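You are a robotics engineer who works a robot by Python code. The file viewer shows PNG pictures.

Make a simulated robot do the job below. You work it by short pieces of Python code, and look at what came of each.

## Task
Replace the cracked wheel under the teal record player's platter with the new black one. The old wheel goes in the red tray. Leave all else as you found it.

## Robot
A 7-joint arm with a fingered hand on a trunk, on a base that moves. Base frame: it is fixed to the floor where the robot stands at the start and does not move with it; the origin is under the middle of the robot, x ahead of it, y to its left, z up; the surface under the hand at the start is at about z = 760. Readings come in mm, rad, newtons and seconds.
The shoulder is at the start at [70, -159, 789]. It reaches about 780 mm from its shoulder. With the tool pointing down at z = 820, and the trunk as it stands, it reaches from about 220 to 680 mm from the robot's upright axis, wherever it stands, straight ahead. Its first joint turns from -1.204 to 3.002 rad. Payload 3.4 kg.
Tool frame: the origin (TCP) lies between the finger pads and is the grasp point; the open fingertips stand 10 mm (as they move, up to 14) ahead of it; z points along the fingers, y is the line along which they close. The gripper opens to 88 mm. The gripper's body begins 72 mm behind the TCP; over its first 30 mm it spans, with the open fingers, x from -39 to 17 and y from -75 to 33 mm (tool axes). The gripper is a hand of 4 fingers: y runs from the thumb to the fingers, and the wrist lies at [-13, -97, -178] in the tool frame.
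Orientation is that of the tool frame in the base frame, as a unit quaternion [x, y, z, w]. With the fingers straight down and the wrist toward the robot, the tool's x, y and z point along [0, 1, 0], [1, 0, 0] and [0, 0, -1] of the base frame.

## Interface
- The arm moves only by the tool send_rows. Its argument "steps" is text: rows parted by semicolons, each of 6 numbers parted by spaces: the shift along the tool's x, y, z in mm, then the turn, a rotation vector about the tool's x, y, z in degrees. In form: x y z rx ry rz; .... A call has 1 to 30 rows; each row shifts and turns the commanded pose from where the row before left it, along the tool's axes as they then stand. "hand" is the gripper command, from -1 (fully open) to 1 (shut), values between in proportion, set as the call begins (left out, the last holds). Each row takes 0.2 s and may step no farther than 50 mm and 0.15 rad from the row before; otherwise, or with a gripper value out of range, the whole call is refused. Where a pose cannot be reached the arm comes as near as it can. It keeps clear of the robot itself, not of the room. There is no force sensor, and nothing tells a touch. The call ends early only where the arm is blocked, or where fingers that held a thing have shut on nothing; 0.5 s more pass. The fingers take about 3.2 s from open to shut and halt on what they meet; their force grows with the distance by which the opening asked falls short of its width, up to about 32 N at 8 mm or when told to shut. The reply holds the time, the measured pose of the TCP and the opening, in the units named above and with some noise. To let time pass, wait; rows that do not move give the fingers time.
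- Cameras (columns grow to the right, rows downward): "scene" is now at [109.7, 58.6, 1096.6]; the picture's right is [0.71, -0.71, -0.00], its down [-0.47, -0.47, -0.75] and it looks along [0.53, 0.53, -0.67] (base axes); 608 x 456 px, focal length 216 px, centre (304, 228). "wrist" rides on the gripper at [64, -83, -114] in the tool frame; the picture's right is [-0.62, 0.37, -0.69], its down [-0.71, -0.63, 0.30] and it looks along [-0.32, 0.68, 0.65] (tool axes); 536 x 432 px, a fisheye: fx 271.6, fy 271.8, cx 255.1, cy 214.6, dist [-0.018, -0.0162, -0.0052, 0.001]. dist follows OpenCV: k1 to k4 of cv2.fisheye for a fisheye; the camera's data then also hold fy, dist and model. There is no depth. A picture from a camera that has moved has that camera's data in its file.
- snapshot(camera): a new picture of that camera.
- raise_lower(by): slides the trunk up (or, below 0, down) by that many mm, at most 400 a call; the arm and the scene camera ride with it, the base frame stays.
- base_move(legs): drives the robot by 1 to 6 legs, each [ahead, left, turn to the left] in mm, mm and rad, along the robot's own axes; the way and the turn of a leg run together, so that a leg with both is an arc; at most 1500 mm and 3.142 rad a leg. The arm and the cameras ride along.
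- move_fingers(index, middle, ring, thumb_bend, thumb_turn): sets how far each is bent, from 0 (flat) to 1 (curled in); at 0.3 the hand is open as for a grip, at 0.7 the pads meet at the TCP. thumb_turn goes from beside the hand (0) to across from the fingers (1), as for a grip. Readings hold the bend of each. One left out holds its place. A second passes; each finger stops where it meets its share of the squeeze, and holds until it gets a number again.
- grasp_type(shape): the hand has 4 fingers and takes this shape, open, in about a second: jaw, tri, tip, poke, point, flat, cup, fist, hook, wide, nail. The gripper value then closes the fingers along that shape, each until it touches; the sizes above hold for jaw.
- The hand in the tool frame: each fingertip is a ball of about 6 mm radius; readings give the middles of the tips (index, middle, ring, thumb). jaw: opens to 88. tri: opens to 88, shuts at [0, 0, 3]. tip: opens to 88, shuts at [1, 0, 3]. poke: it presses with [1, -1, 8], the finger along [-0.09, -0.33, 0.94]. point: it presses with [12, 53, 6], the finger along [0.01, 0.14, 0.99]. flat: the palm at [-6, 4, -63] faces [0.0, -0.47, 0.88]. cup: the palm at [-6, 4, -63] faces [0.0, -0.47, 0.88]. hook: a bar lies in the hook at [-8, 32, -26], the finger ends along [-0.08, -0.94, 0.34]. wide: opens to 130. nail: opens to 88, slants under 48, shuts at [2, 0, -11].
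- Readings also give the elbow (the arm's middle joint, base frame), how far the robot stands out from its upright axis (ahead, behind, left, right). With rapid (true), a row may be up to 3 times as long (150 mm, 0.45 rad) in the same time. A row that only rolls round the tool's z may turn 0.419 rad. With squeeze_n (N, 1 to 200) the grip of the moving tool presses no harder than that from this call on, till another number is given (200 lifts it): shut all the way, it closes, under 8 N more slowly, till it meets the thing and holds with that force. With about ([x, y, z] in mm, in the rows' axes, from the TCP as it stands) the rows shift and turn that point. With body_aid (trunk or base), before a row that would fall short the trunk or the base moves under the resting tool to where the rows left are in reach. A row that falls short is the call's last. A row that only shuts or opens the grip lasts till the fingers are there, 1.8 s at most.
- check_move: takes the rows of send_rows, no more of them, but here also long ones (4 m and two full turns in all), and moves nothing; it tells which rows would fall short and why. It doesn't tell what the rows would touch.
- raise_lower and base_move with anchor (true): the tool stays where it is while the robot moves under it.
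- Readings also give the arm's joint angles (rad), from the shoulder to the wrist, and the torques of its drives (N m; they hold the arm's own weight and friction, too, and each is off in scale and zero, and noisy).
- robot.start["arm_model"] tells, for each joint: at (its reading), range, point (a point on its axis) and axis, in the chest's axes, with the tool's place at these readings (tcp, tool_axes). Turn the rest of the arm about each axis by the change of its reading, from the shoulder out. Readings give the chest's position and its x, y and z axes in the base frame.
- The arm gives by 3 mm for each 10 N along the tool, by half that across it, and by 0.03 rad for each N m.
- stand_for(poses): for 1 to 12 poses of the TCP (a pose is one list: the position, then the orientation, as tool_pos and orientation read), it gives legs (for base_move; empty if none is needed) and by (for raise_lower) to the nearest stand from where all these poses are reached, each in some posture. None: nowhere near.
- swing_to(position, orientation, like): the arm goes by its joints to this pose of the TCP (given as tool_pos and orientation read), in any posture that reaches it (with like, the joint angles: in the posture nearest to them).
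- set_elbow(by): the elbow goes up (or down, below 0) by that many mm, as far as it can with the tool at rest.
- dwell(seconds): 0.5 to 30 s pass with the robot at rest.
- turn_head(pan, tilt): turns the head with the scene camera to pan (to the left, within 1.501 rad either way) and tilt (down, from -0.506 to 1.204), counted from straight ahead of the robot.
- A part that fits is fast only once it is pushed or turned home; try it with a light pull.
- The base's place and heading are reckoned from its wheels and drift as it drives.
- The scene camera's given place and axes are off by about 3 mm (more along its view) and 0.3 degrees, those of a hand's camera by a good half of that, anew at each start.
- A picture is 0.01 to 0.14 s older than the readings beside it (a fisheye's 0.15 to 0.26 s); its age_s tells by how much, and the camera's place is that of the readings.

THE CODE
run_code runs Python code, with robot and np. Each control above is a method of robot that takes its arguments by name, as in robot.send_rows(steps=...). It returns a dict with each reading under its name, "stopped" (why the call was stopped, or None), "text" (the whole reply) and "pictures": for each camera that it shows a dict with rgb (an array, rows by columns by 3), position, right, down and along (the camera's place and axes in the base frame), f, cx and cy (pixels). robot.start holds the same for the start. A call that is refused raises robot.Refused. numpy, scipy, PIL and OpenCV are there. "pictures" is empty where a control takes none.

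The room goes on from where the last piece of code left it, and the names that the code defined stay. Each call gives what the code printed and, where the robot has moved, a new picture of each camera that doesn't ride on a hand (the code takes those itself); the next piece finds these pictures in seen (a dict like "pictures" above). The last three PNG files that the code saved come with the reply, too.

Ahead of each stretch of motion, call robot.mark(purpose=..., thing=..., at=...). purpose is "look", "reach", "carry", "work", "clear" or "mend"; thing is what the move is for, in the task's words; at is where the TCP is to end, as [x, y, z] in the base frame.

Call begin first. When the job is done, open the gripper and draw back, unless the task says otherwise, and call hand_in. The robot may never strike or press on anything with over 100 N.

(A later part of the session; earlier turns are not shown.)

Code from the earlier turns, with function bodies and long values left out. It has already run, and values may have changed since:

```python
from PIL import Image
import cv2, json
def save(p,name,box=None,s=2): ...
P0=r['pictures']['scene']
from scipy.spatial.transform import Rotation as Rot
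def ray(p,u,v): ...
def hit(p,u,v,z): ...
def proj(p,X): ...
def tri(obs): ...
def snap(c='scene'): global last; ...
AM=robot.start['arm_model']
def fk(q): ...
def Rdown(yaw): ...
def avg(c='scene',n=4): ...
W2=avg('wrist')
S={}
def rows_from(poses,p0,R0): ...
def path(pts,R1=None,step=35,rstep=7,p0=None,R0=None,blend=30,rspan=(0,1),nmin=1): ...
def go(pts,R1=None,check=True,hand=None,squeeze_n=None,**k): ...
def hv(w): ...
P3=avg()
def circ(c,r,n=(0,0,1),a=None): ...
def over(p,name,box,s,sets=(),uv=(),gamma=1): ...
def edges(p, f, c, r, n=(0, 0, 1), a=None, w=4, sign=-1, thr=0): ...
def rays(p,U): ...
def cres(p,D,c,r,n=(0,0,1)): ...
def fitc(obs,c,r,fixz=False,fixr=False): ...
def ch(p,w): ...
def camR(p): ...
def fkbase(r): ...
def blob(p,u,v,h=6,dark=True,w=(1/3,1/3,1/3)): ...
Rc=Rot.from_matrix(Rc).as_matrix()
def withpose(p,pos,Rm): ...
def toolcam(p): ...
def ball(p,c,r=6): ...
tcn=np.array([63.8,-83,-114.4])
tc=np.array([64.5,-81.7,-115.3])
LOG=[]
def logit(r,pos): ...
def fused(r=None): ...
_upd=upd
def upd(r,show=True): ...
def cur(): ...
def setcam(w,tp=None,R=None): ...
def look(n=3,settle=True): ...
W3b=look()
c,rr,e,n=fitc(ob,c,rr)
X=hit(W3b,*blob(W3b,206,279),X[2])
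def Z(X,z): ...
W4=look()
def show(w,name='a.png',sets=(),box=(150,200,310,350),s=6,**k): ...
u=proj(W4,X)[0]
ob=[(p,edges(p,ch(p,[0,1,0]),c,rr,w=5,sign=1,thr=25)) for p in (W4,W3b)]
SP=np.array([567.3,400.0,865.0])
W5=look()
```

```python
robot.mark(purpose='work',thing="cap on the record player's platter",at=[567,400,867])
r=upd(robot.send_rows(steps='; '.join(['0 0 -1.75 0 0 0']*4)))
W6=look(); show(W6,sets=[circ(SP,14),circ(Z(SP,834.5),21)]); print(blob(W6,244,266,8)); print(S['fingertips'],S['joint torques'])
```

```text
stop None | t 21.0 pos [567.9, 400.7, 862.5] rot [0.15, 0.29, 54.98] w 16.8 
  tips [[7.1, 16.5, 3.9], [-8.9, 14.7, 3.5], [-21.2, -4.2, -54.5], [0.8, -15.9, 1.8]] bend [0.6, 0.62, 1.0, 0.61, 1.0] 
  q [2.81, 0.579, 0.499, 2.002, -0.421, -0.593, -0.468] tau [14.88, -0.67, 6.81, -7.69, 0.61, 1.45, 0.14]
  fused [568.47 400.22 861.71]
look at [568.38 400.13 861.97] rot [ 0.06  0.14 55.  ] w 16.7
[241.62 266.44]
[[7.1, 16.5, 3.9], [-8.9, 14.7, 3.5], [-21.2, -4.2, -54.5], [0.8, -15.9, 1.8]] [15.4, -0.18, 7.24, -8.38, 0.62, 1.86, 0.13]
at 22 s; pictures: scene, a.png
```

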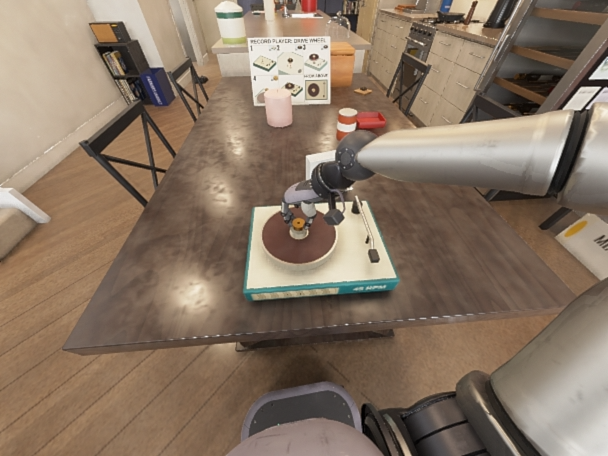

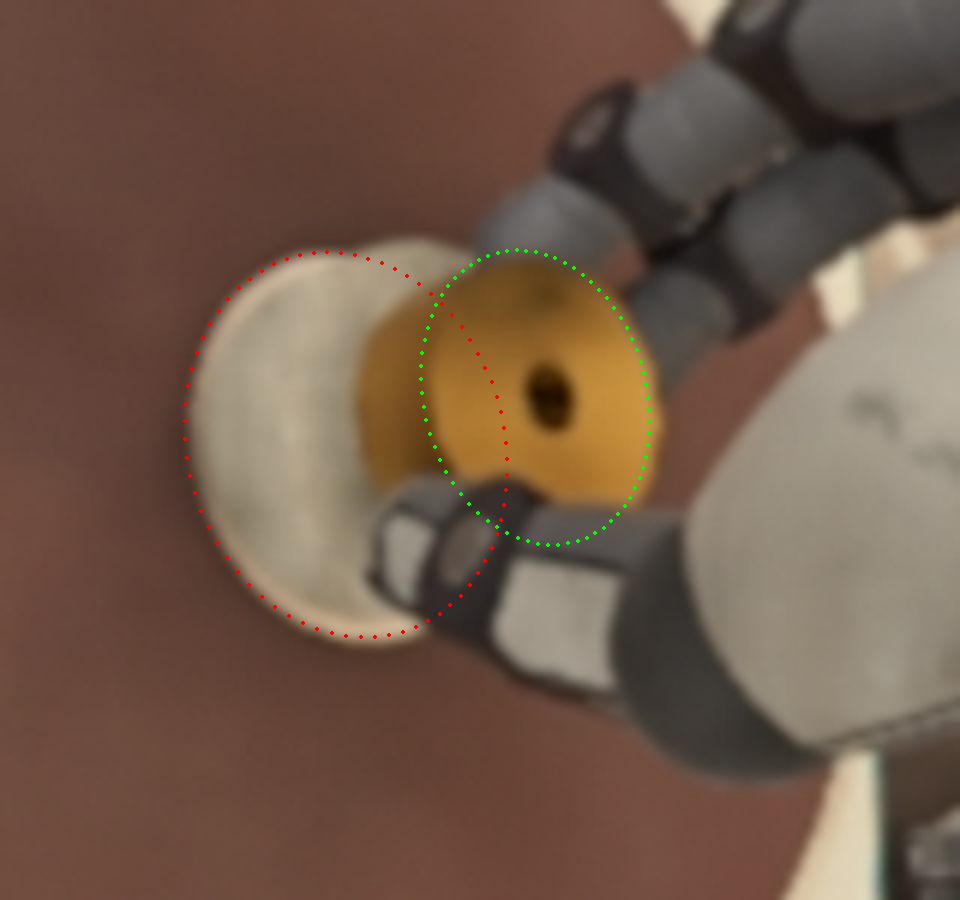

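```python
def jac(q):
    T=np.eye(4); ax=[];pt=[]
    for i in range(7):
        a=np.array(AM['axis'][i]);a=a/np.linalg.norm(a);p=np.array(AM['point'][i])
        ax.append(T[:3,:3]@a);pt.append((T@np.r_[p,1])[:3])
        R=Rot.from_rotvec(a*(q[i]-AM['at'][i])).as_matrix();M=np.eye(4);M[:3,:3]=R;M[:3,3]=p-R@p;T=T@M
    t=(T@np.r_[AM['tcp'],1])[:3]
    return np.array([np.r_[np.cross(a,(t-p)/1000),a] for a,p in zip(ax,pt)])
def force(r,r0):
    J=jac(r['joint angles']); d=np.array(r['joint torques'])-np.array(r0['joint torques']); w=1/np.array([.6,.6,.4,.4,.1,.1,.05])
    A=np.vstack([J*w[:,None],np.c_[np.zeros((3,3)),np.eye(3)/0.2]]); return np.linalg.lstsq(A,np.r_[d*w,0,0,0],rcond=None)[0]
print('force by hand',force(S,W4['S']))
P6=avg()
d=np.abs(P6['rgb'].astype(float)-P3['rgb']).mean(2)
Image.fromarray(np.clip(d*6,0,255).astype(np.uint8)).crop((220,170,420,320)).resize((1000,750),Image.NEAREST).save('a.png')
over(W2,'b.png',(255,30,325,85),16)
over(P0,'c.png',(430,80,500,130),16)
```

```text
force by hand [ 1.15 -0.36 16.61  0.02 -0.05 -0.06]
at 22 s; pictures: a.png, b.png, c.png
```

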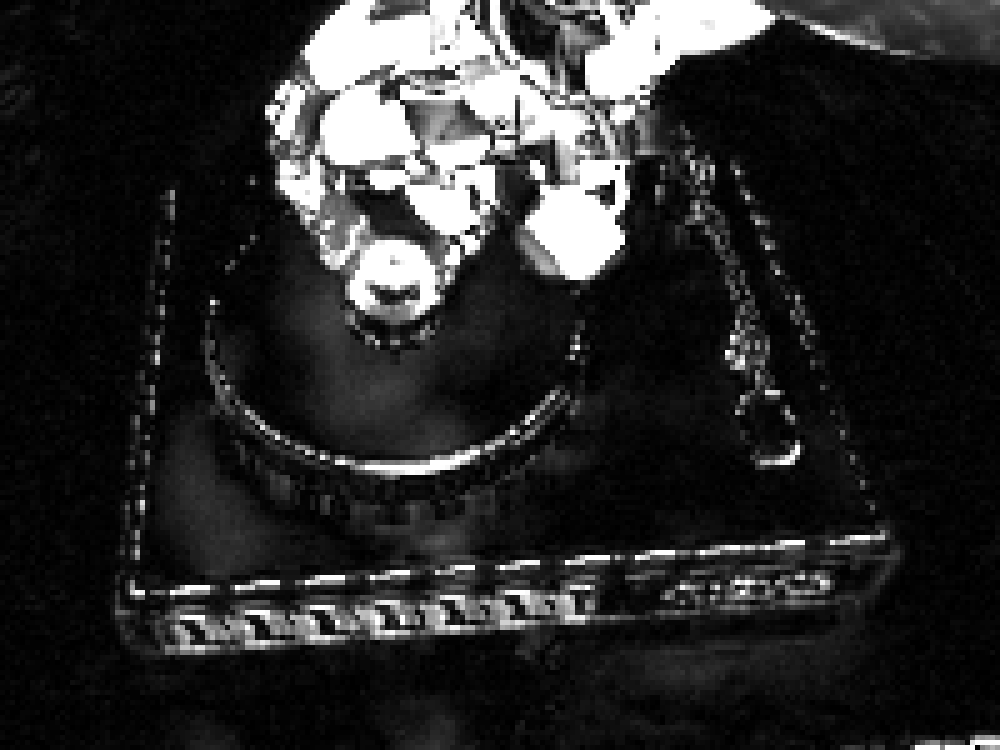

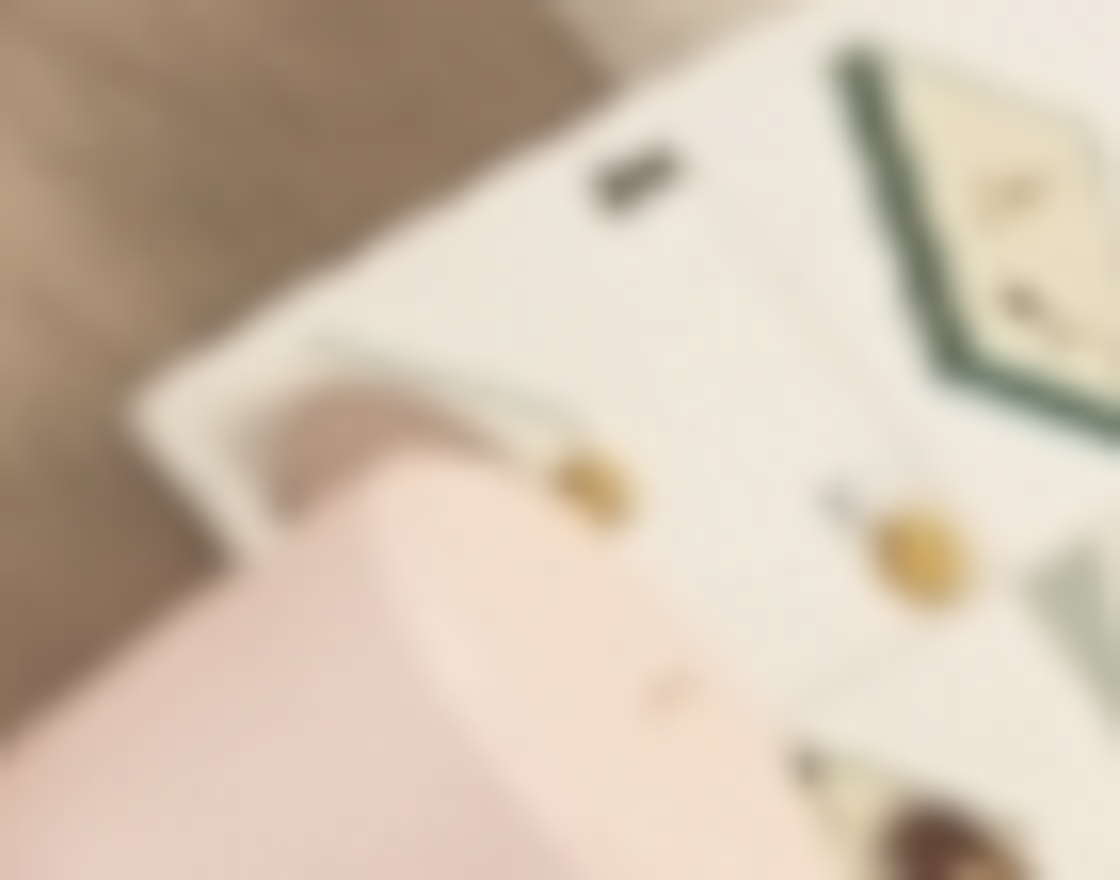

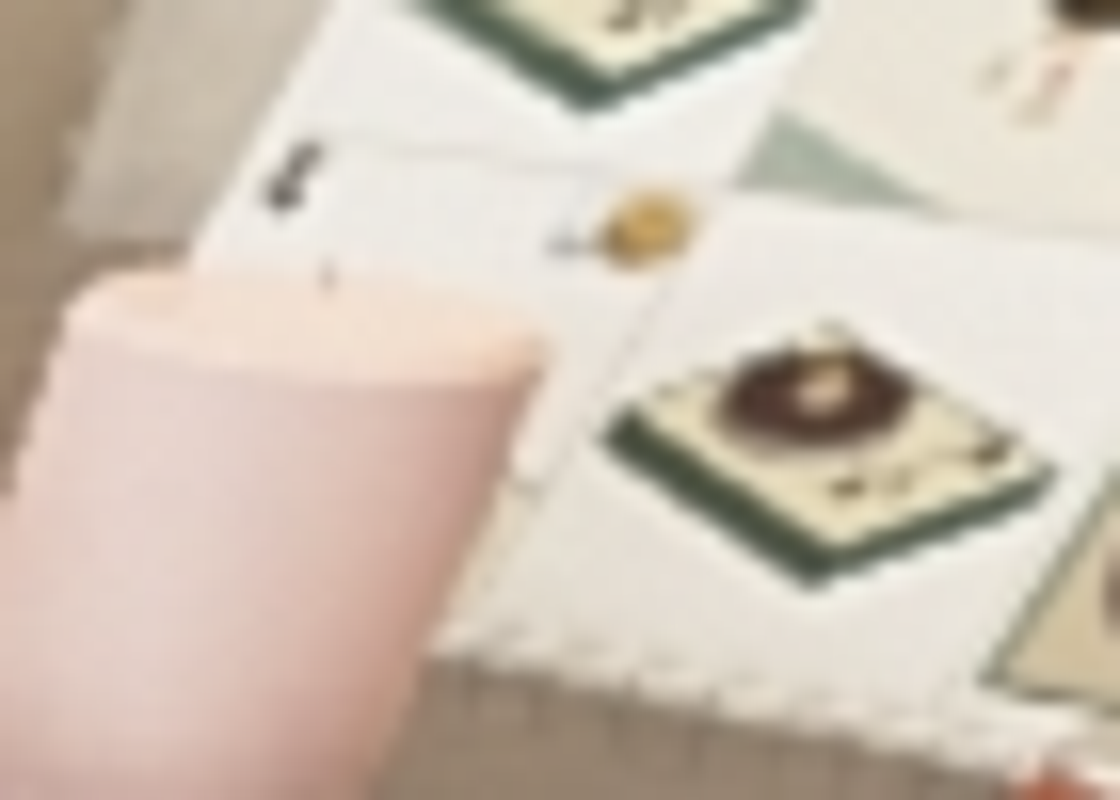

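```python
r=upd(robot.send_rows(steps='; '.join(['0 0 -1.2 0 0 0']*3),hand=1,squeeze_n=32))
print(force(S,W4['S']))
W7=look(); show(W7,sets=[circ(SP,14),circ(Z(SP,834.5),21)]); print(blob(W7,243,266,8)); print(S['fingertips'],force(S,W4['S']))
```

```text
stop None | t 22.6 pos [567.2, 401.3, 866.2] rot [0.11, 0.03, 55.2] w 11.1 
  tips [[10.1, 13.1, 3.6], [-11.0, 14.5, 3.5], [-21.2, -4.2, -54.5], [-1.9, -15.5, 2.0]] bend [0.62, 0.63, 1.0, 0.62, 1.0] 
  q [2.812, 0.581, 0.504, 1.995, -0.417, -0.604, -0.469] tau [14.66, -1.14, 6.85, -8.82, 0.47, 2.37, 0.2]
  fused [567.44 399.92 867.03]
[ 4.87  1.55 13.9  -0.04  0.   -0.18]
look at [567.83 400.15 867.27] rot [-0.01  0.01 55.09] w 11.1
[238.2  267.26]
[[10.1, 13.1, 3.6], [-11.0, 14.5, 3.5], [-21.2, -4.2, -54.5], [-1.9, -15.5, 2.0]] [ 4.09  1.33 14.61 -0.04 -0.02 -0.11]
at 23 s; pictures: scene, a.png
```

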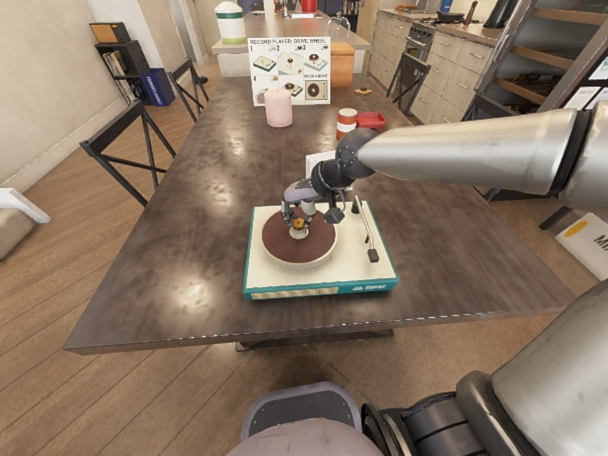

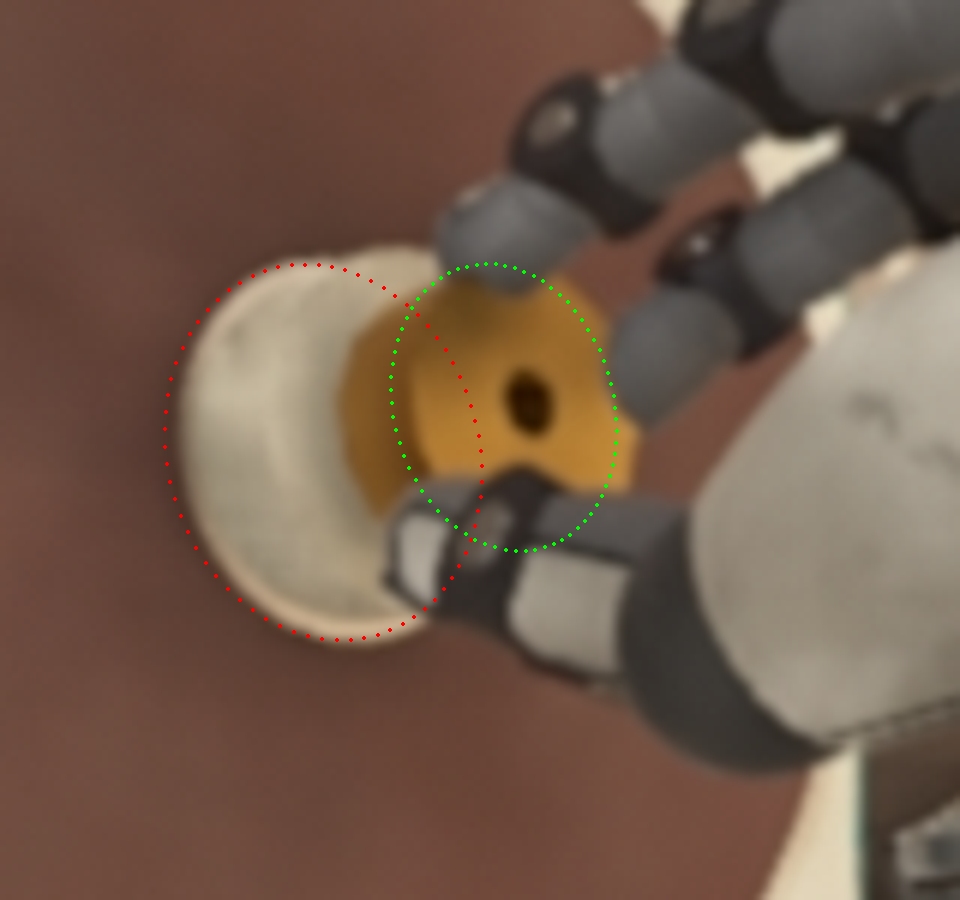

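```python
P7=avg()
d=np.abs(P7['rgb'].astype(float)-P3['rgb']).mean(2)
Image.fromarray(np.clip(d*4,0,255).astype(np.uint8)).crop((220,170,420,320)).resize((1000,750),Image.NEAREST).save('a.png')
for w in (W4,W5,W6,W7):
    cc=np.array([567.3,400,834.5]); print(fitc([(w,edges(w,ch(w,[0,1,0]),cc,84.1,w=7,sign=1,thr=25))],cc,84.1,fixr=True))
over(P7,'b.png',(265,185,335,250),15)
over(W4,'c.png',(195,225,275,305),13,gamma=0.8)
```

```text
(array([567.39, 399.67, 834.57]), 84.1, 0.09, 59)
(array([567.59, 399.67, 835.34]), 84.1, 0.09, 58)
(array([568.05, 399.68, 834.91]), 84.1, 0.08, 58)
(array([568.34, 399.97, 836.09]), 84.1, 0.09, 60)
at 23 s; pictures: a.png, b.png, c.png
```

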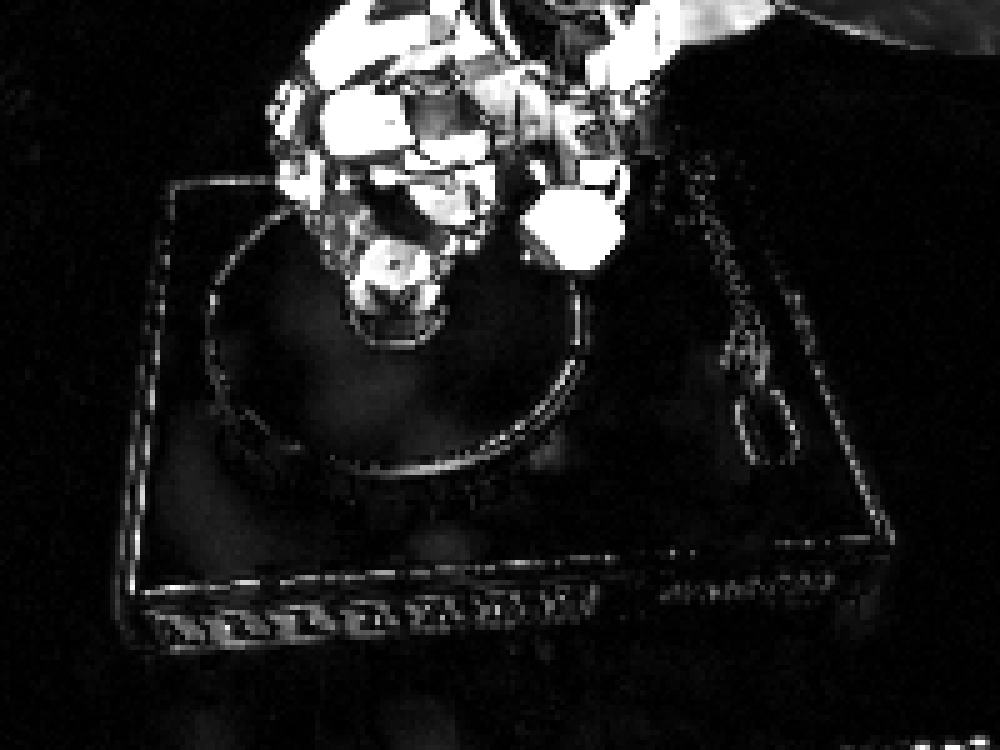

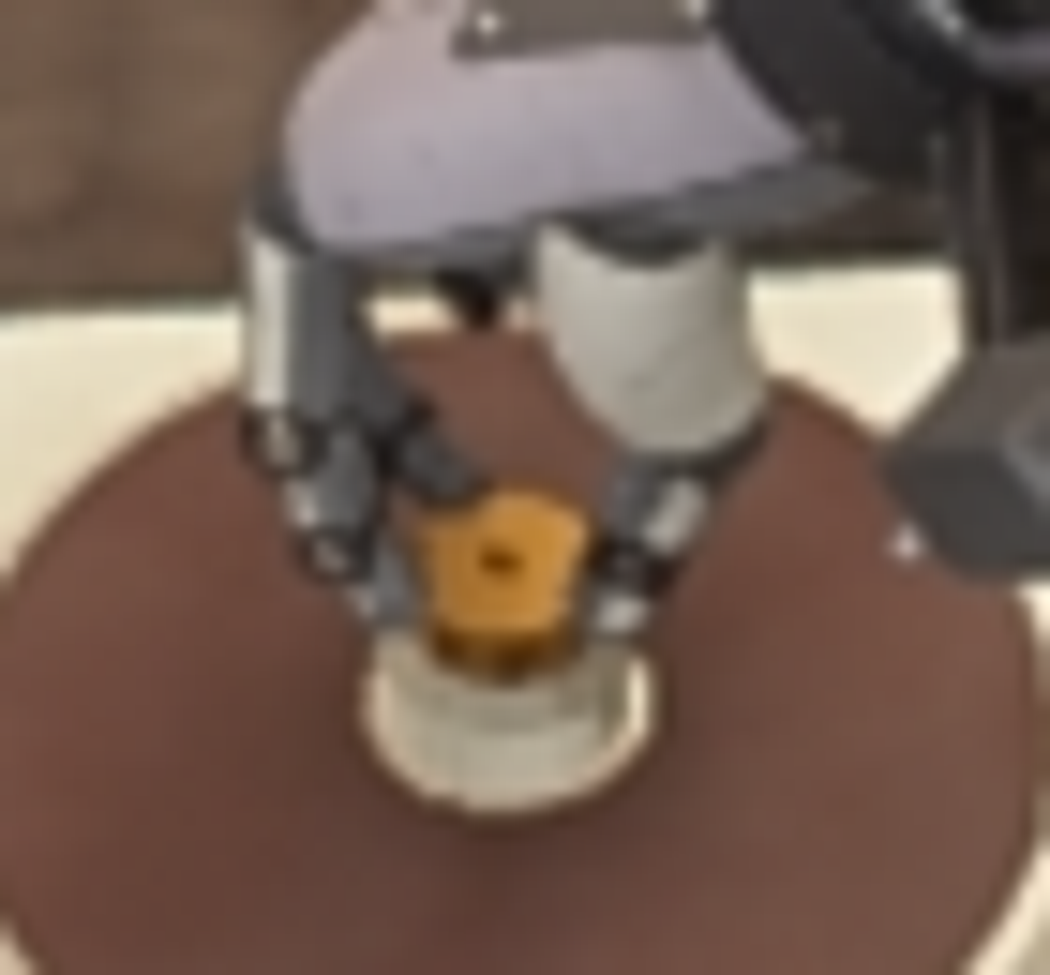

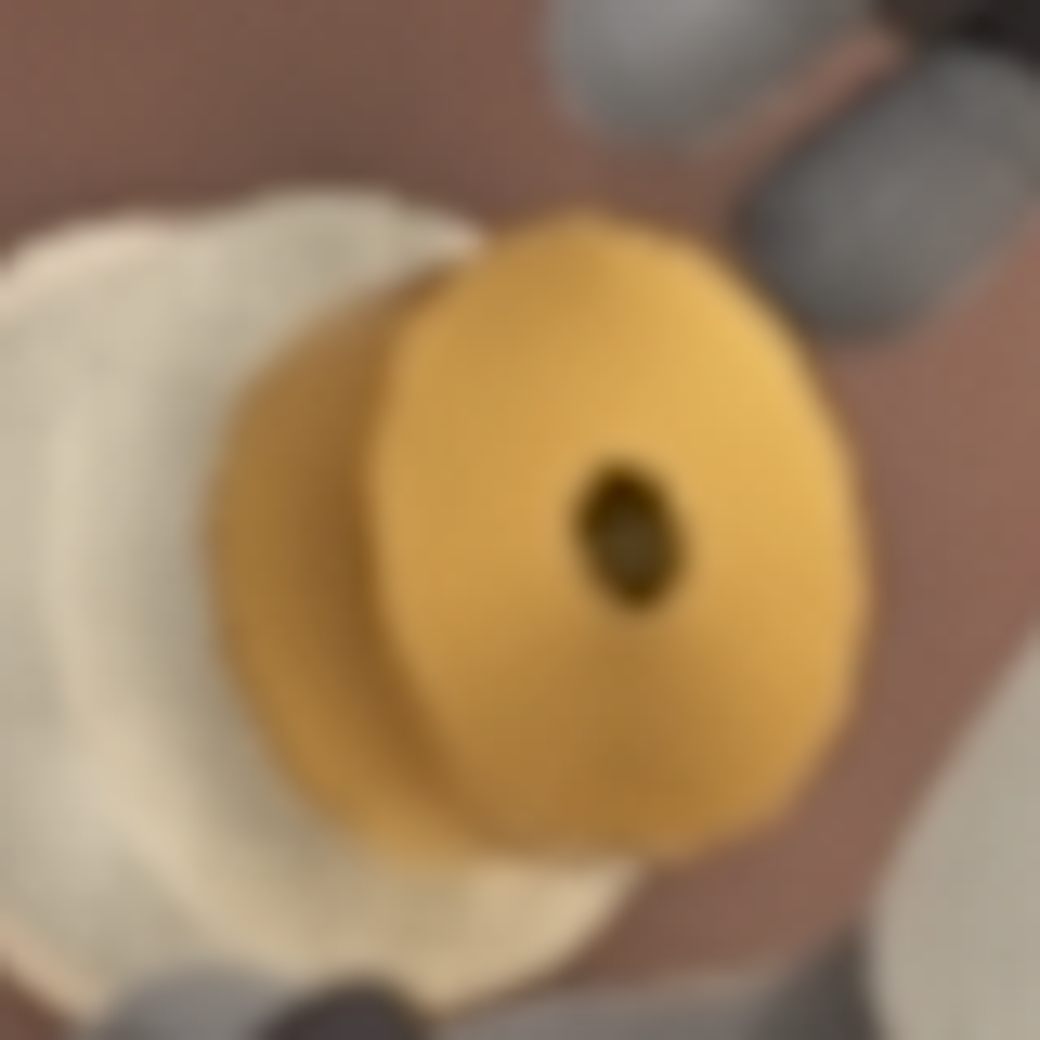

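```python
robot.mark(purpose='mend',thing="cap on the record player's platter",at=[567,400,860])
r=upd(robot.send_rows(steps='0 0 2.5 0 0 0; 0 0 2.5 0 0 0'),False); print(force(S,W4['S']))
r=upd(robot.send_rows(steps='0 0 0 0 0 0; 0 0 0.5 0 0 5; 0 0 1 0 0 12; 0 0 1 0 0 17; 0 0 1 0 0 17; 0 0 1 0 0 17; 0 0 0.7 0 0 12; 0 0 0.3 0 0 5',hand=hv(44)))
W8=look(); show(W8,sets=[circ(SP,14),circ(Z(SP,834.5),21)])
def mat(w,cc=(567.3,400,834.5),ww=7):
    cc=np.array(cc,float)
    for it in range(2):
        cc,r_,e,n=fitc([(w,edges(w,ch(w,[0,1,0]),cc,84.1,w=ww if it==0 else 4,sign=1,thr=25))],cc,84.1,fixr=True)
    print('mat',cc,e,n); return cc
mat(W8); u=proj(W8,SP)[0]; print(blob(W8,*u,8),hit(W8,*blob(W8,*u,8),865))
```

```text
[ 3.57  3.24  5.92  0.05  0.03 -0.08]
stop None | t 26.9 pos [568.4, 400.6, 861.3] rot [0.24, -0.27, -29.84] w 44.0 
  tips [[7.4, 27.5, 3.2], [-7.4, 28.5, 3.0], [-21.1, -5.9, -47.6], [-0.2, -29.5, 1.9]] bend [0.5, 0.5, 0.95, 0.5, 1.0] 
  q [2.887, 0.173, 0.632, 2.051, -1.122, -0.972, 1.744] tau [7.4, 1.09, 2.03, -4.3, -0.23, -0.24, 0.06]
  fused [568.41 400.68 861.28]
look at [568.54 401.13 861.92] rot [  0.1   -0.23 -29.77] w 44.0
mat [568.12 401.78 836.  ] 0.09 54
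[242.21 265.82] [568.65 400.85 865.  ]
at 27 s; pictures: scene, a.png
```

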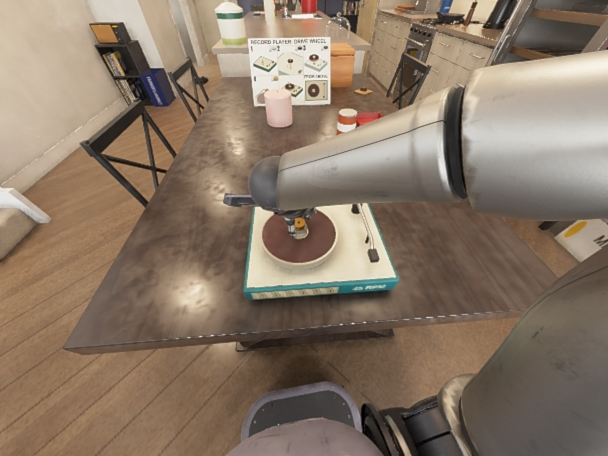

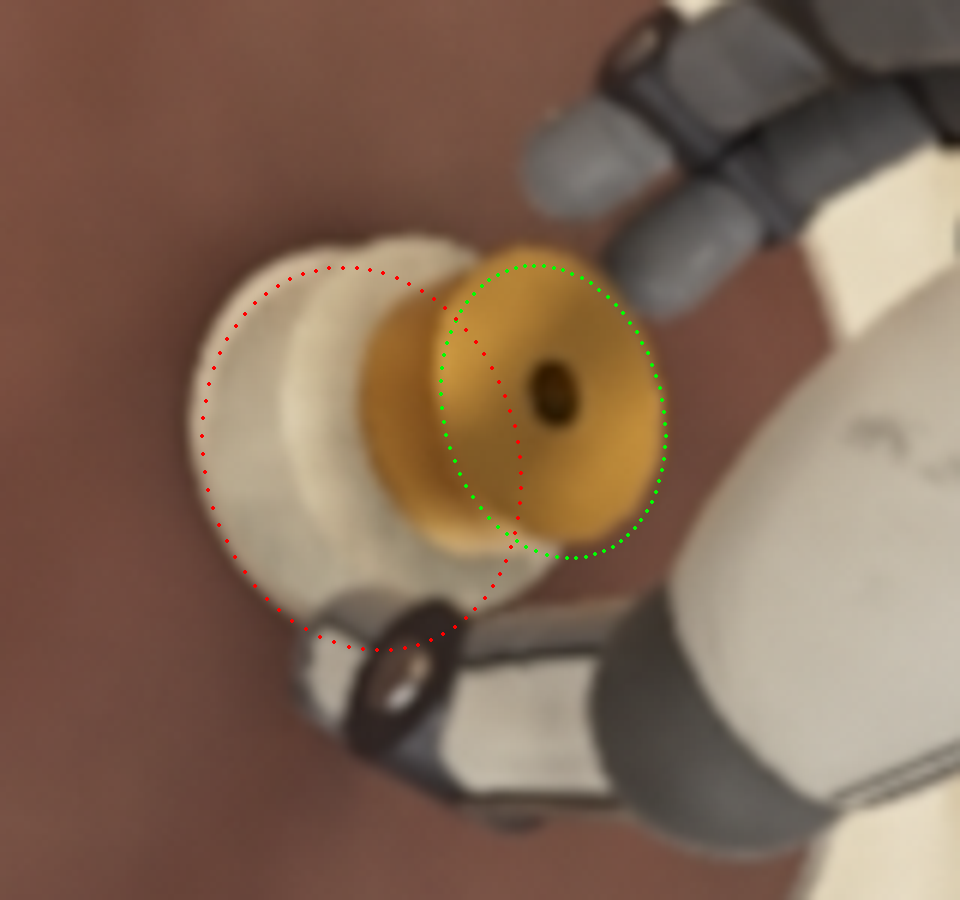

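```python
np.set_printoptions(precision=2,suppress=True)
robot.mark(purpose='work',thing="cap on the record player's platter",at=[567,400,862])
r=upd(robot.send_rows(steps='0 0 0 0 0 0',hand=1,squeeze_n=22)); F0=r; print(force(S,W8['S']))
r=upd(robot.send_rows(steps='0 0 -0.3 0 0 -3; 0 0 -0.3 0 0 -6; 0 0 -0.4 0 0 -8; 0 0 -0.4 0 0 -8; 0 0 -0.3 0 0 -6; 0 0 -0.3 0 0 -4')); print(force(S,W8['S']))
W9=look(); show(W9,sets=[circ(SP,14)]); mat(W9); print(force(S,W8['S']),blob(W9,243,266,8))
```

```text
stop None | t 29.3 pos [566.6, 400.3, 859.9] rot [0.24, -0.27, -29.84] w 16.8 
  tips [[7.6, 15.6, 3.4], [-7.0, 15.0, 2.9], [-21.3, -5.2, -50.3], [0.3, -15.4, 1.1]] bend [0.6, 0.61, 0.99, 0.61, 1.0] 
  q [2.887, 0.171, 0.632, 2.051, -1.124, -0.972, 1.744] tau [8.04, 1.53, 2.35, -4.02, -0.09, 0.15, 0.03]
  fused [568.21 400.15 861.11]
[-0.38  1.84 -0.11 -0.02  0.02 -0.04]
stop None | t 31.1 pos [569.2, 400.1, 861.7] rot [0.08, 0.08, 4.78] w 16.4 
  tips [[5.6, 16.3, 2.8], [-10.1, 12.4, 2.7], [-20.7, -4.3, -55.2], [7.6, -15.1, 1.7]] bend [0.61, 0.64, 1.0, 0.62, 0.97] 
  q [2.738, 0.59, 0.773, 2.15, -1.412, -0.897, 1.257] tau [9.48, -0.71, 4.76, -4.32, -0.35, 0.32, -0.15]
  fused [568.56 400.15 861.43]
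[-2.66  3.92  5.02 -0.45 -0.07 -0.01]
look at [569.2  402.01 862.09] rot [-0.01  0.13  4.9 ] w 16.4
mat [568.19 402.54 835.47] 0.1 58
[-2.4  -1.39  5.25 -0.5  -0.18 -0.22] [241.18 265.78]
at 32 s; pictures: scene, a.png
```

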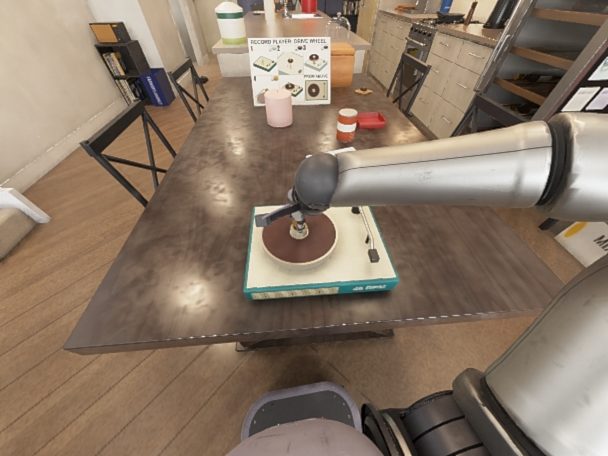

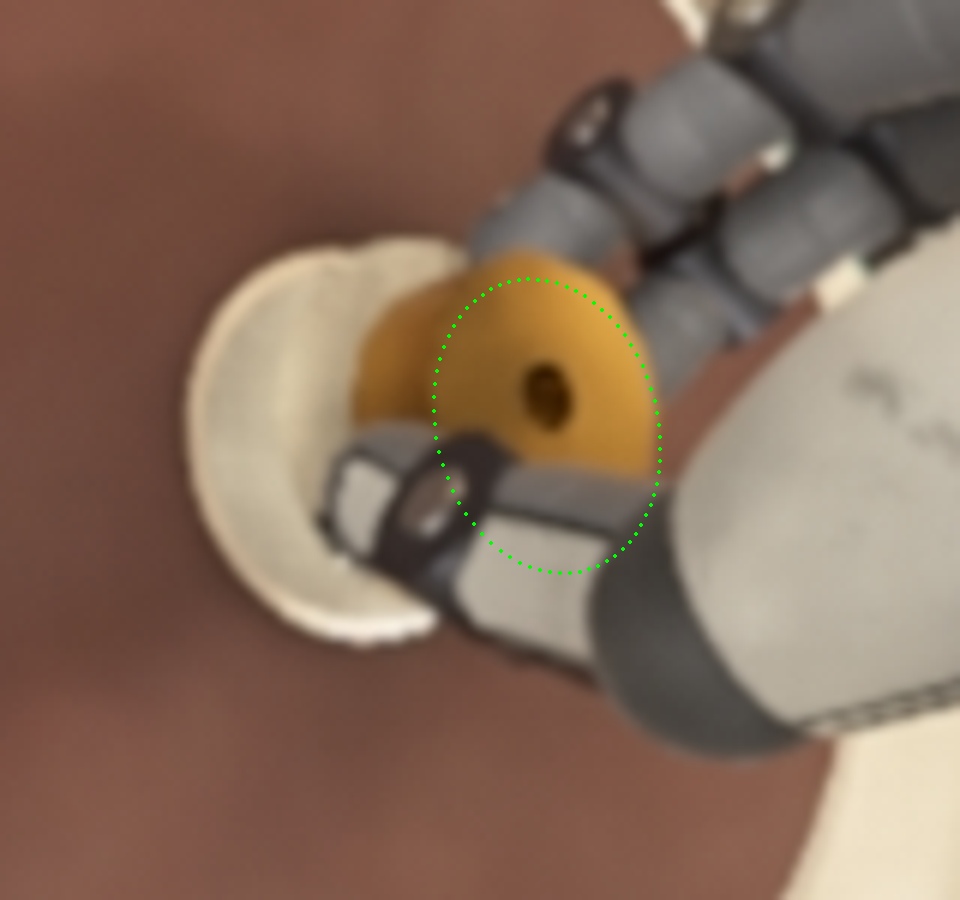

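```python
def ortho(p,c,half,res=0.1,gamma=1):
    n=int(2*half/res); g=(np.arange(n)-n/2+.5)*res
    XX,YY=np.meshgrid(-g,-g,indexing='ij')
    U=proj(p,np.c_[c[0]+XX.ravel(),c[1]+YY.ravel(),np.full(n*n,c[2])])-.5
    a=cv2.remap(p['rgb'],U[:,0].reshape(n,n).astype(np.float32),U[:,1].reshape(n,n).astype(np.float32),cv2.INTER_CUBIC)
    return (255*(a/255.)**gamma).astype(np.uint8)
ims=[]
for w,u in ((W3b,(207,279)),(W4,(243,266)),(W6,(242,266)),(W7,(238,267)),(W8,(242,266)),(W9,(241,266))):
    cc=hit(w,*blob(w,*u,7),865); ims.append(ortho(w,cc,18))
    U=edges(w,ch(w,[1,0,-1]),cc,14,a=np.linspace(0,2*np.pi,180,endpoint=False),w=3,sign=-1,thr=14)
    Xs=np.array([hit(w,*x,865) for x in U])-cc; a=np.arctan2(Xs[:,1],Xs[:,0]); rad=np.hypot(Xs[:,0],Xs[:,1])
    out=[]
    for N in (10,12,14,16):
        A=np.c_[np.ones_like(a),np.cos(a),np.sin(a),np.cos(2*a),np.sin(2*a),np.cos(N*a),np.sin(N*a)]; x=np.linalg.lstsq(A,rad,rcond=None)[0]
        out.append((N,round(float(np.hypot(x[-1],x[-2])),3),round(float(np.degrees(np.arctan2(x[-1],x[-2]))/N),1)))
    print(len(a),out)
Image.fromarray(np.vstack([np.hstack(ims[:3]),np.hstack(ims[3:])])).save('a.png')
print(S['text'])
print(hit(P3,279,127,760),hit(P3,254,106,760),hit(P3,331,104,760))
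```

```text
131 [(10, 0.056, -3.5), (12, 0.04, 10.5), (14, 0.077, -4.3), (16, 0.005, -6.9)]
118 [(10, 0.019, -7.0), (12, 0.017, -10.2), (14, 0.076, -6.1), (16, 0.012, -7.5)]
90 [(10, 0.032, -5.6), (12, 0.115, -4.2), (14, 0.099, -5.3), (16, 0.012, 8.2)]
59 [(10, 0.086, 16.3), (12, 0.281, -12.5), (14, 0.135, -5.5), (16, 0.125, -5.4)]
116 [(10, 0.06, -17.9), (12, 0.013, 12.7), (14, 0.073, -1.2), (16, 0.012, 10.3)]
79 [(10, 0.054, 11.0), (12, 0.031, 0.5), (14, 0.049, -1.5), (16, 0.019, -4.2)]
time_s: 31.7
tool_pos: [568.8, 401.7, 860.5]
orientation: [0.676, 0.737, 0.0, -0.001]
width: 16.4
shape: tri
bend: [0.63, 0.61, 1.0, 0.61, 1.0]
fingertips: [[8.0, 13.7, 3.0], [-6.1, 15.9, 3.5], [-20.7, -4.3, -55.2], [-1.0, -15.5, 2.0]]
joint angles: [2.738, 0.588, 0.775, 2.15, -1.41, -0.895, 1.258]
joint torques: [9.72, -0.68, 3.29, -4.58, -0.78, -0.86, -0.15]
elbow: [306.4, 156.5, 1123.2]
trunk travel left (down, up): [-531.0, 309.0]
robot x, y, heading: [122.6, 453.0, -0.006]
stands out: [495.0, 242.0, 250.0, 371.0]
chest position: [123.6, 453.6, 908.6]
chest axes: [[1.0, -0.0045, -0.001], [0.0045, 1.0, 0.0002], [0.001, -0.0002, 1.0]]
head pan, tilt: [-0.148, 0.85]
[1274.62  399.74  760.  ] [1554.36  514.38  760.  ] [1517.41   92.85  760.  ]
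at 32 s; pictures: a.png
```

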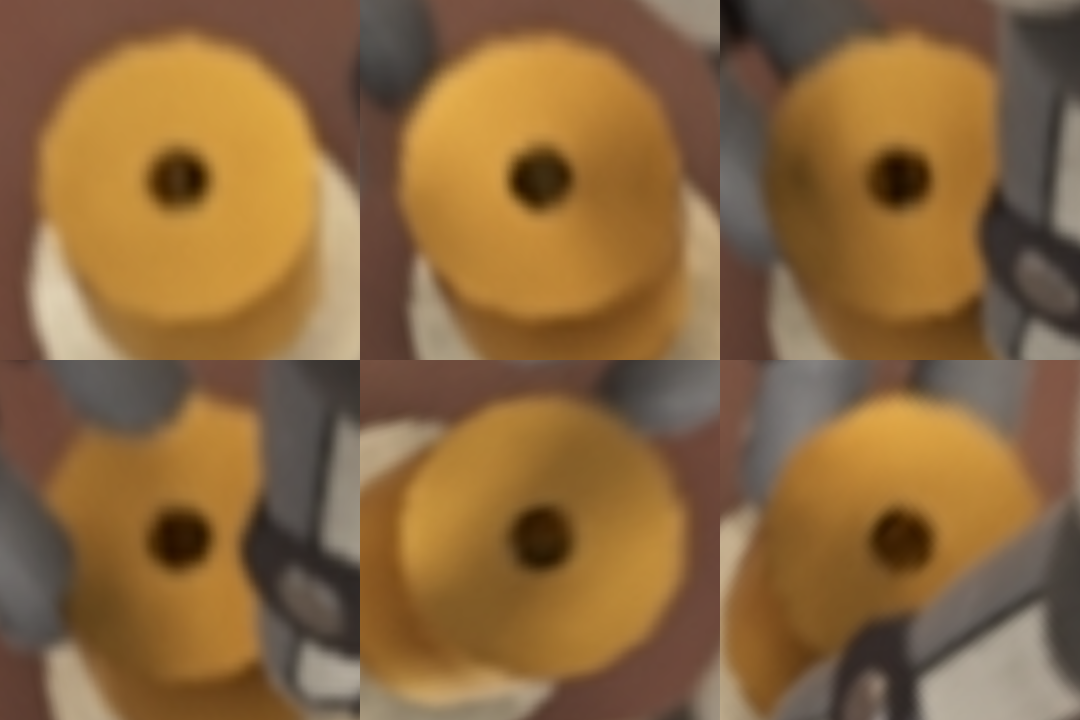

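```python
def phase(w,u,z=865):
    cc=hit(w,*blob(w,*u,7),z)
    U=edges(w,ch(w,[1,0,-1]),cc,14,a=np.linspace(0,2*np.pi,180,endpoint=False),w=3,sign=-1,thr=14)
    Xs=np.array([hit(w,*x,z) for x in U])-cc; a=np.arctan2(Xs[:,1],Xs[:,0]); rad=np.hypot(Xs[:,0],Xs[:,1]); m=np.abs(rad-np.median(rad))<0.6; a=a[m];rad=rad[m]; N=14
    A=np.c_[np.ones_like(a),np.cos(a),np.sin(a),np.cos(2*a),np.sin(2*a),np.cos(N*a),np.sin(N*a)]; x=np.linalg.lstsq(A,rad,rcond=None)[0]
    return round(float(np.hypot(x[-1],x[-2])),3),round(float(np.degrees(np.arctan2(x[-1],x[-2]))/N),1)
W10=look(); upd(S); show(W10); mat(W10); print(blob(W10,243,266,8),phase(W9,(241,266)),phase(W10,(243,266)))
```

```text
look at [567.83 404.03 862.68] rot [0.05 0.03 5.34] w 16.7
stop None | t 32.2 pos [568.2, 404.4, 861.8] rot [0.08, 0.08, 5.35] w 16.7 
  tips [[7.6, 12.0, 1.9], [-7.1, 17.3, 4.0], [-20.7, -4.3, -55.2], [-6.0, -14.4, 2.0]] bend [0.65, 0.59, 1.0, 0.61, 1.0] 
  q [2.737, 0.588, 0.777, 2.152, -1.414, -0.89, 1.258] tau [9.83, 0.55, 2.28, -5.32, -1.03, -1.48, -0.24]
  fused [567.83 404.03 862.68]
mat [567.65 400.12 836.25] 0.11 58
[246.97 270.89] (0.05, -0.8) (0.081, 9.6)
at 32 s; pictures: scene, a.png
```

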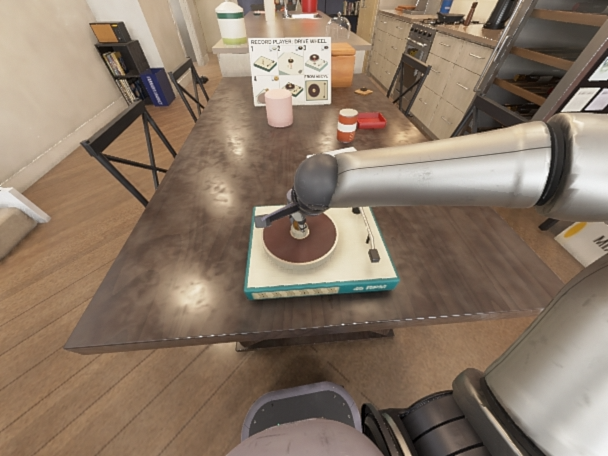

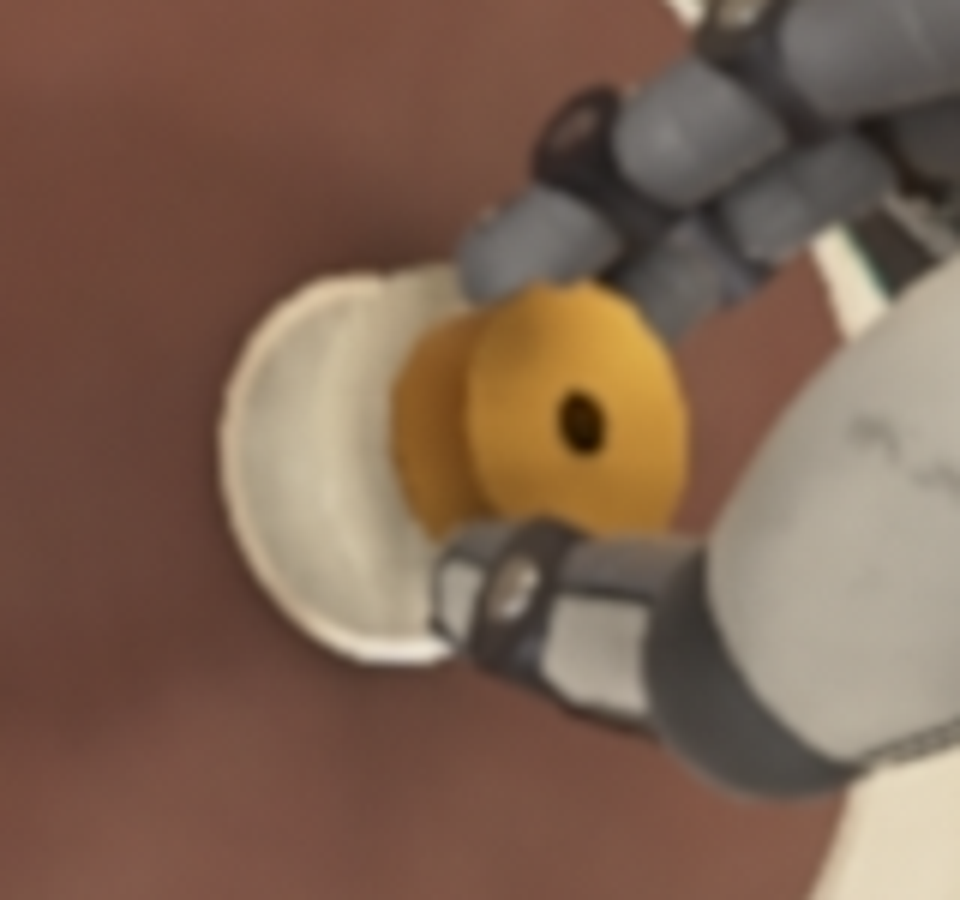

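```python
r=upd(robot.send_rows(steps='0 0 0 0 0 0',hand=1,squeeze_n=9))
W11=look(); upd(S); show(W11); mat(W11); print(blob(W11,244,267,8),phase(W11,(244,267)))
```

```text
stop None | t 33.0 pos [568.3, 402.5, 863.2] rot [0.09, 0.24, 5.35] w 18.3 
  tips [[8.8, 14.1, 2.6], [-7.1, 17.3, 4.0], [-20.7, -4.3, -55.2], [-2.4, -16.7, 1.7]] bend [0.63, 0.6, 1.0, 0.6, 1.0] 
  q [2.737, 0.59, 0.777, 2.15, -1.412, -0.892, 1.251] tau [9.5, -0.09, 3.14, -4.74, -0.61, -0.93, -0.16]
  fused [568.67 402.55 862.6 ]
look at [568.4  401.98 862.55] rot [-0.02  0.11  5.3 ] w 19.3
stop None | t 33.5 pos [568.5, 402.0, 863.2] rot [0.01, 0.16, 5.35] w 19.3 
  tips [[8.8, 14.1, 2.6], [-7.1, 17.3, 4.0], [-20.7, -4.3, -55.2], [-1.5, -17.0, 2.3]] bend [0.63, 0.6, 1.0, 0.61, 1.0] 
  q [2.737, 0.59, 0.777, 2.15, -1.41, -0.894, 1.25] tau [9.51, -0.42, 3.33, -4.57, -0.54, -0.75, -0.12]
  fused [568.4  401.98 862.55]
mat [567.5  400.55 835.86] 0.11 58
[243.45 268.54] (0.114, -1.0)
at 34 s; pictures: scene, a.png
```

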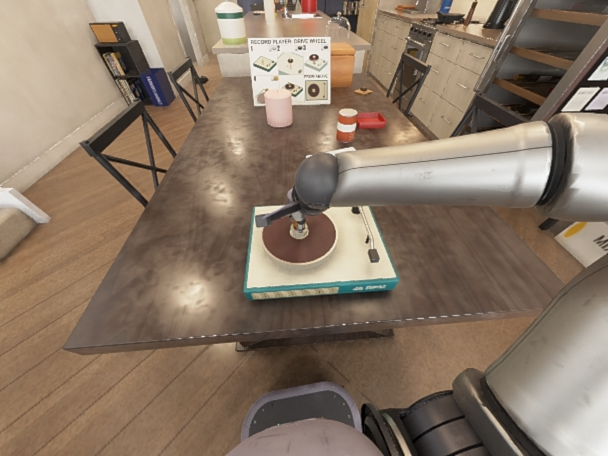

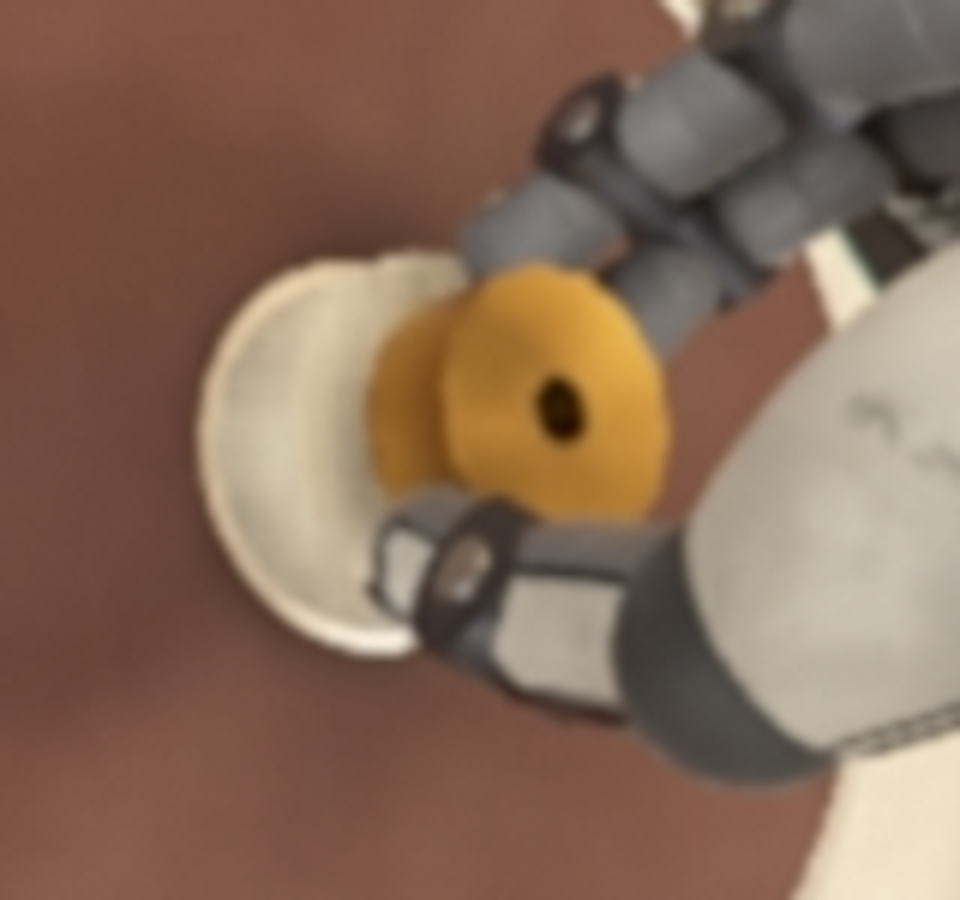

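```python
r=upd(robot.send_rows(steps='0 0 -0.4 0 0 -5; 0 0 -0.6 0 0 -9; 0 0 -0.7 0 0 -11; 0 0 -0.7 0 0 -11; 0 0 -0.6 0 0 -9; 0 0 -0.5 0 0 -5')); print(force(S,W4['S']))
W12=look(); upd(S); show(W12); mat(W12); print(blob(W12,244,267,8),phase(W12,(244,267)),force(S,W4['S']))
```

```text
stop None | t 35.3 pos [569.1, 400.8, 862.9] rot [0.47, 0.03, 54.83] w 18.9 
  tips [[8.2, 15.1, 2.5], [-6.7, 16.4, 4.1], [-20.7, -4.3, -55.2], [0.5, -16.3, 2.2]] bend [0.62, 0.6, 1.0, 0.61, 1.0] 
  q [2.438, 0.881, 0.997, 2.004, -1.026, -0.85, -0.024] tau [12.67, -1.33, 6.8, -3.6, -0.08, 0.59, -0.07]
  fused [568.76 401.19 863.04]
[-2.74 -1.55  8.65 -0.25 -0.35 -0.1 ]
look at [568.54 400.24 862.63] rot [ 0.09 -0.09 55.12] w 18.9
stop None | t 35.8 pos [569.1, 400.7, 862.9] rot [0.14, -0.07, 55.09] w 18.9 
  tips [[8.2, 15.1, 2.5], [-6.7, 16.4, 4.1], [-20.7, -4.3, -55.2], [0.5, -16.3, 2.2]] bend [0.62, 0.6, 1.0, 0.61, 1.0] 
  q [2.438, 0.883, 0.995, 2.005, -1.03, -0.85, -0.026] tau [12.4, -1.6, 6.83, -4.07, -0.06, 0.55, 0.0]
  fused [568.54 400.24 862.63]
mat [568.88 399.19 834.72] 0.1 58
[242.09 267.99] (0.064, -8.4) [-2.31 -1.68  8.87 -0.27 -0.25 -0.14]
at 36 s; pictures: scene, a.png
```

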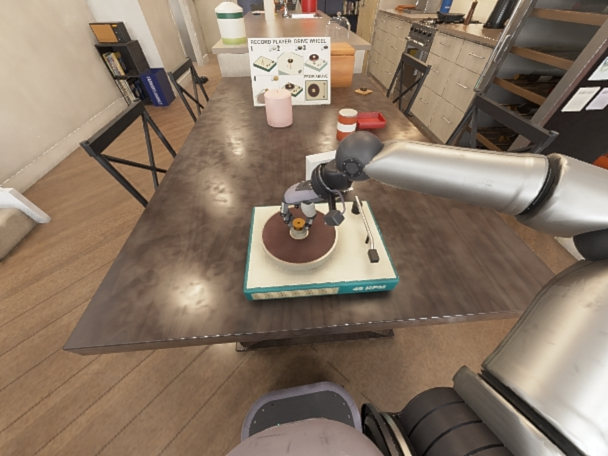

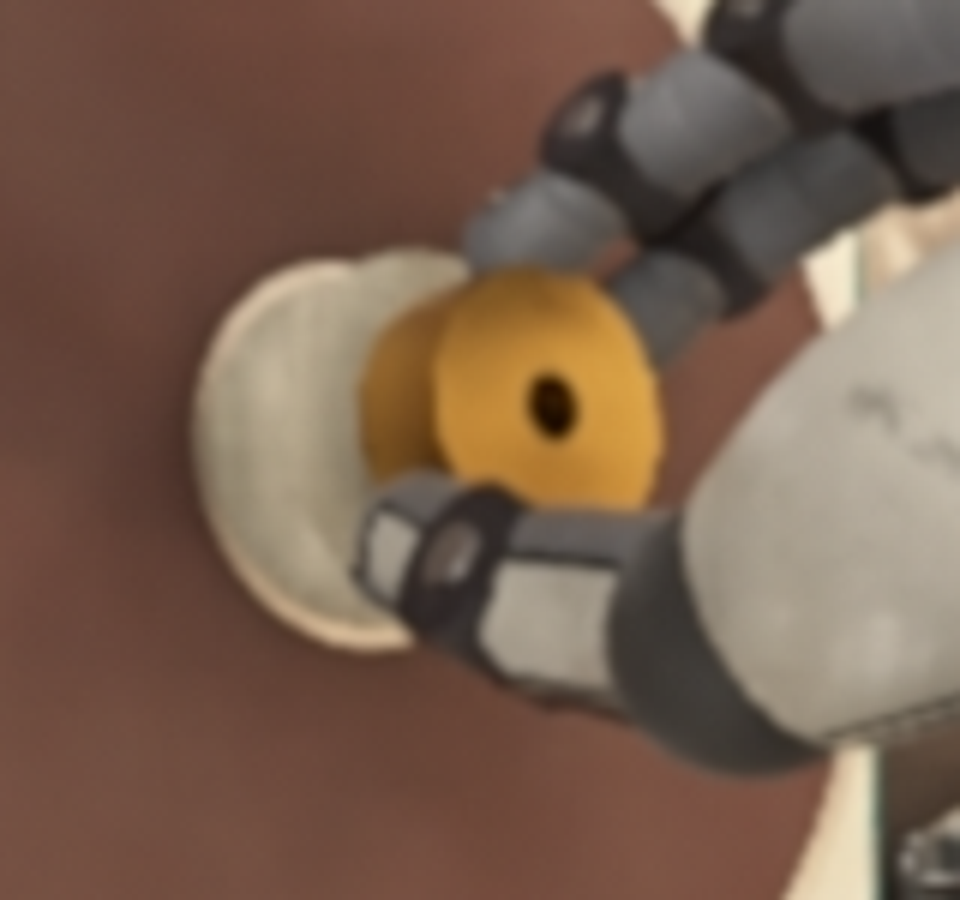

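```python
print(S["joints allow a turn about the tool's z of"])
for a in (60,90,120): print(a,robot.check_move(steps='; '.join(['0 0 0 0 0 -10']*(a//10)))['text'])
def caph(w):
    m=mat(w); u=blob(w,243,267,9); d=ray(w,*u); o=w['position']; t=((m-o)[:2]@d[:2])/(d[:2]@d[:2]); X=o+t*d; return X-m
for w in (W4,W5,W6,W8,W9,W10,W11,W12): print(caph(w))
```

```text
Traceback (most recent call last):
  File "code27", line 2, in <module>
    print(S["joints allow a turn about the tool's z of"])
          ~^^^^^^^^^^^^^^^^^^^^^^^^^^^^^^^^^^^^^^^^^^^^^
KeyError: "joints allow a turn about the tool's z of"
at 36 s; pictures: none, as the robot has not moved
```

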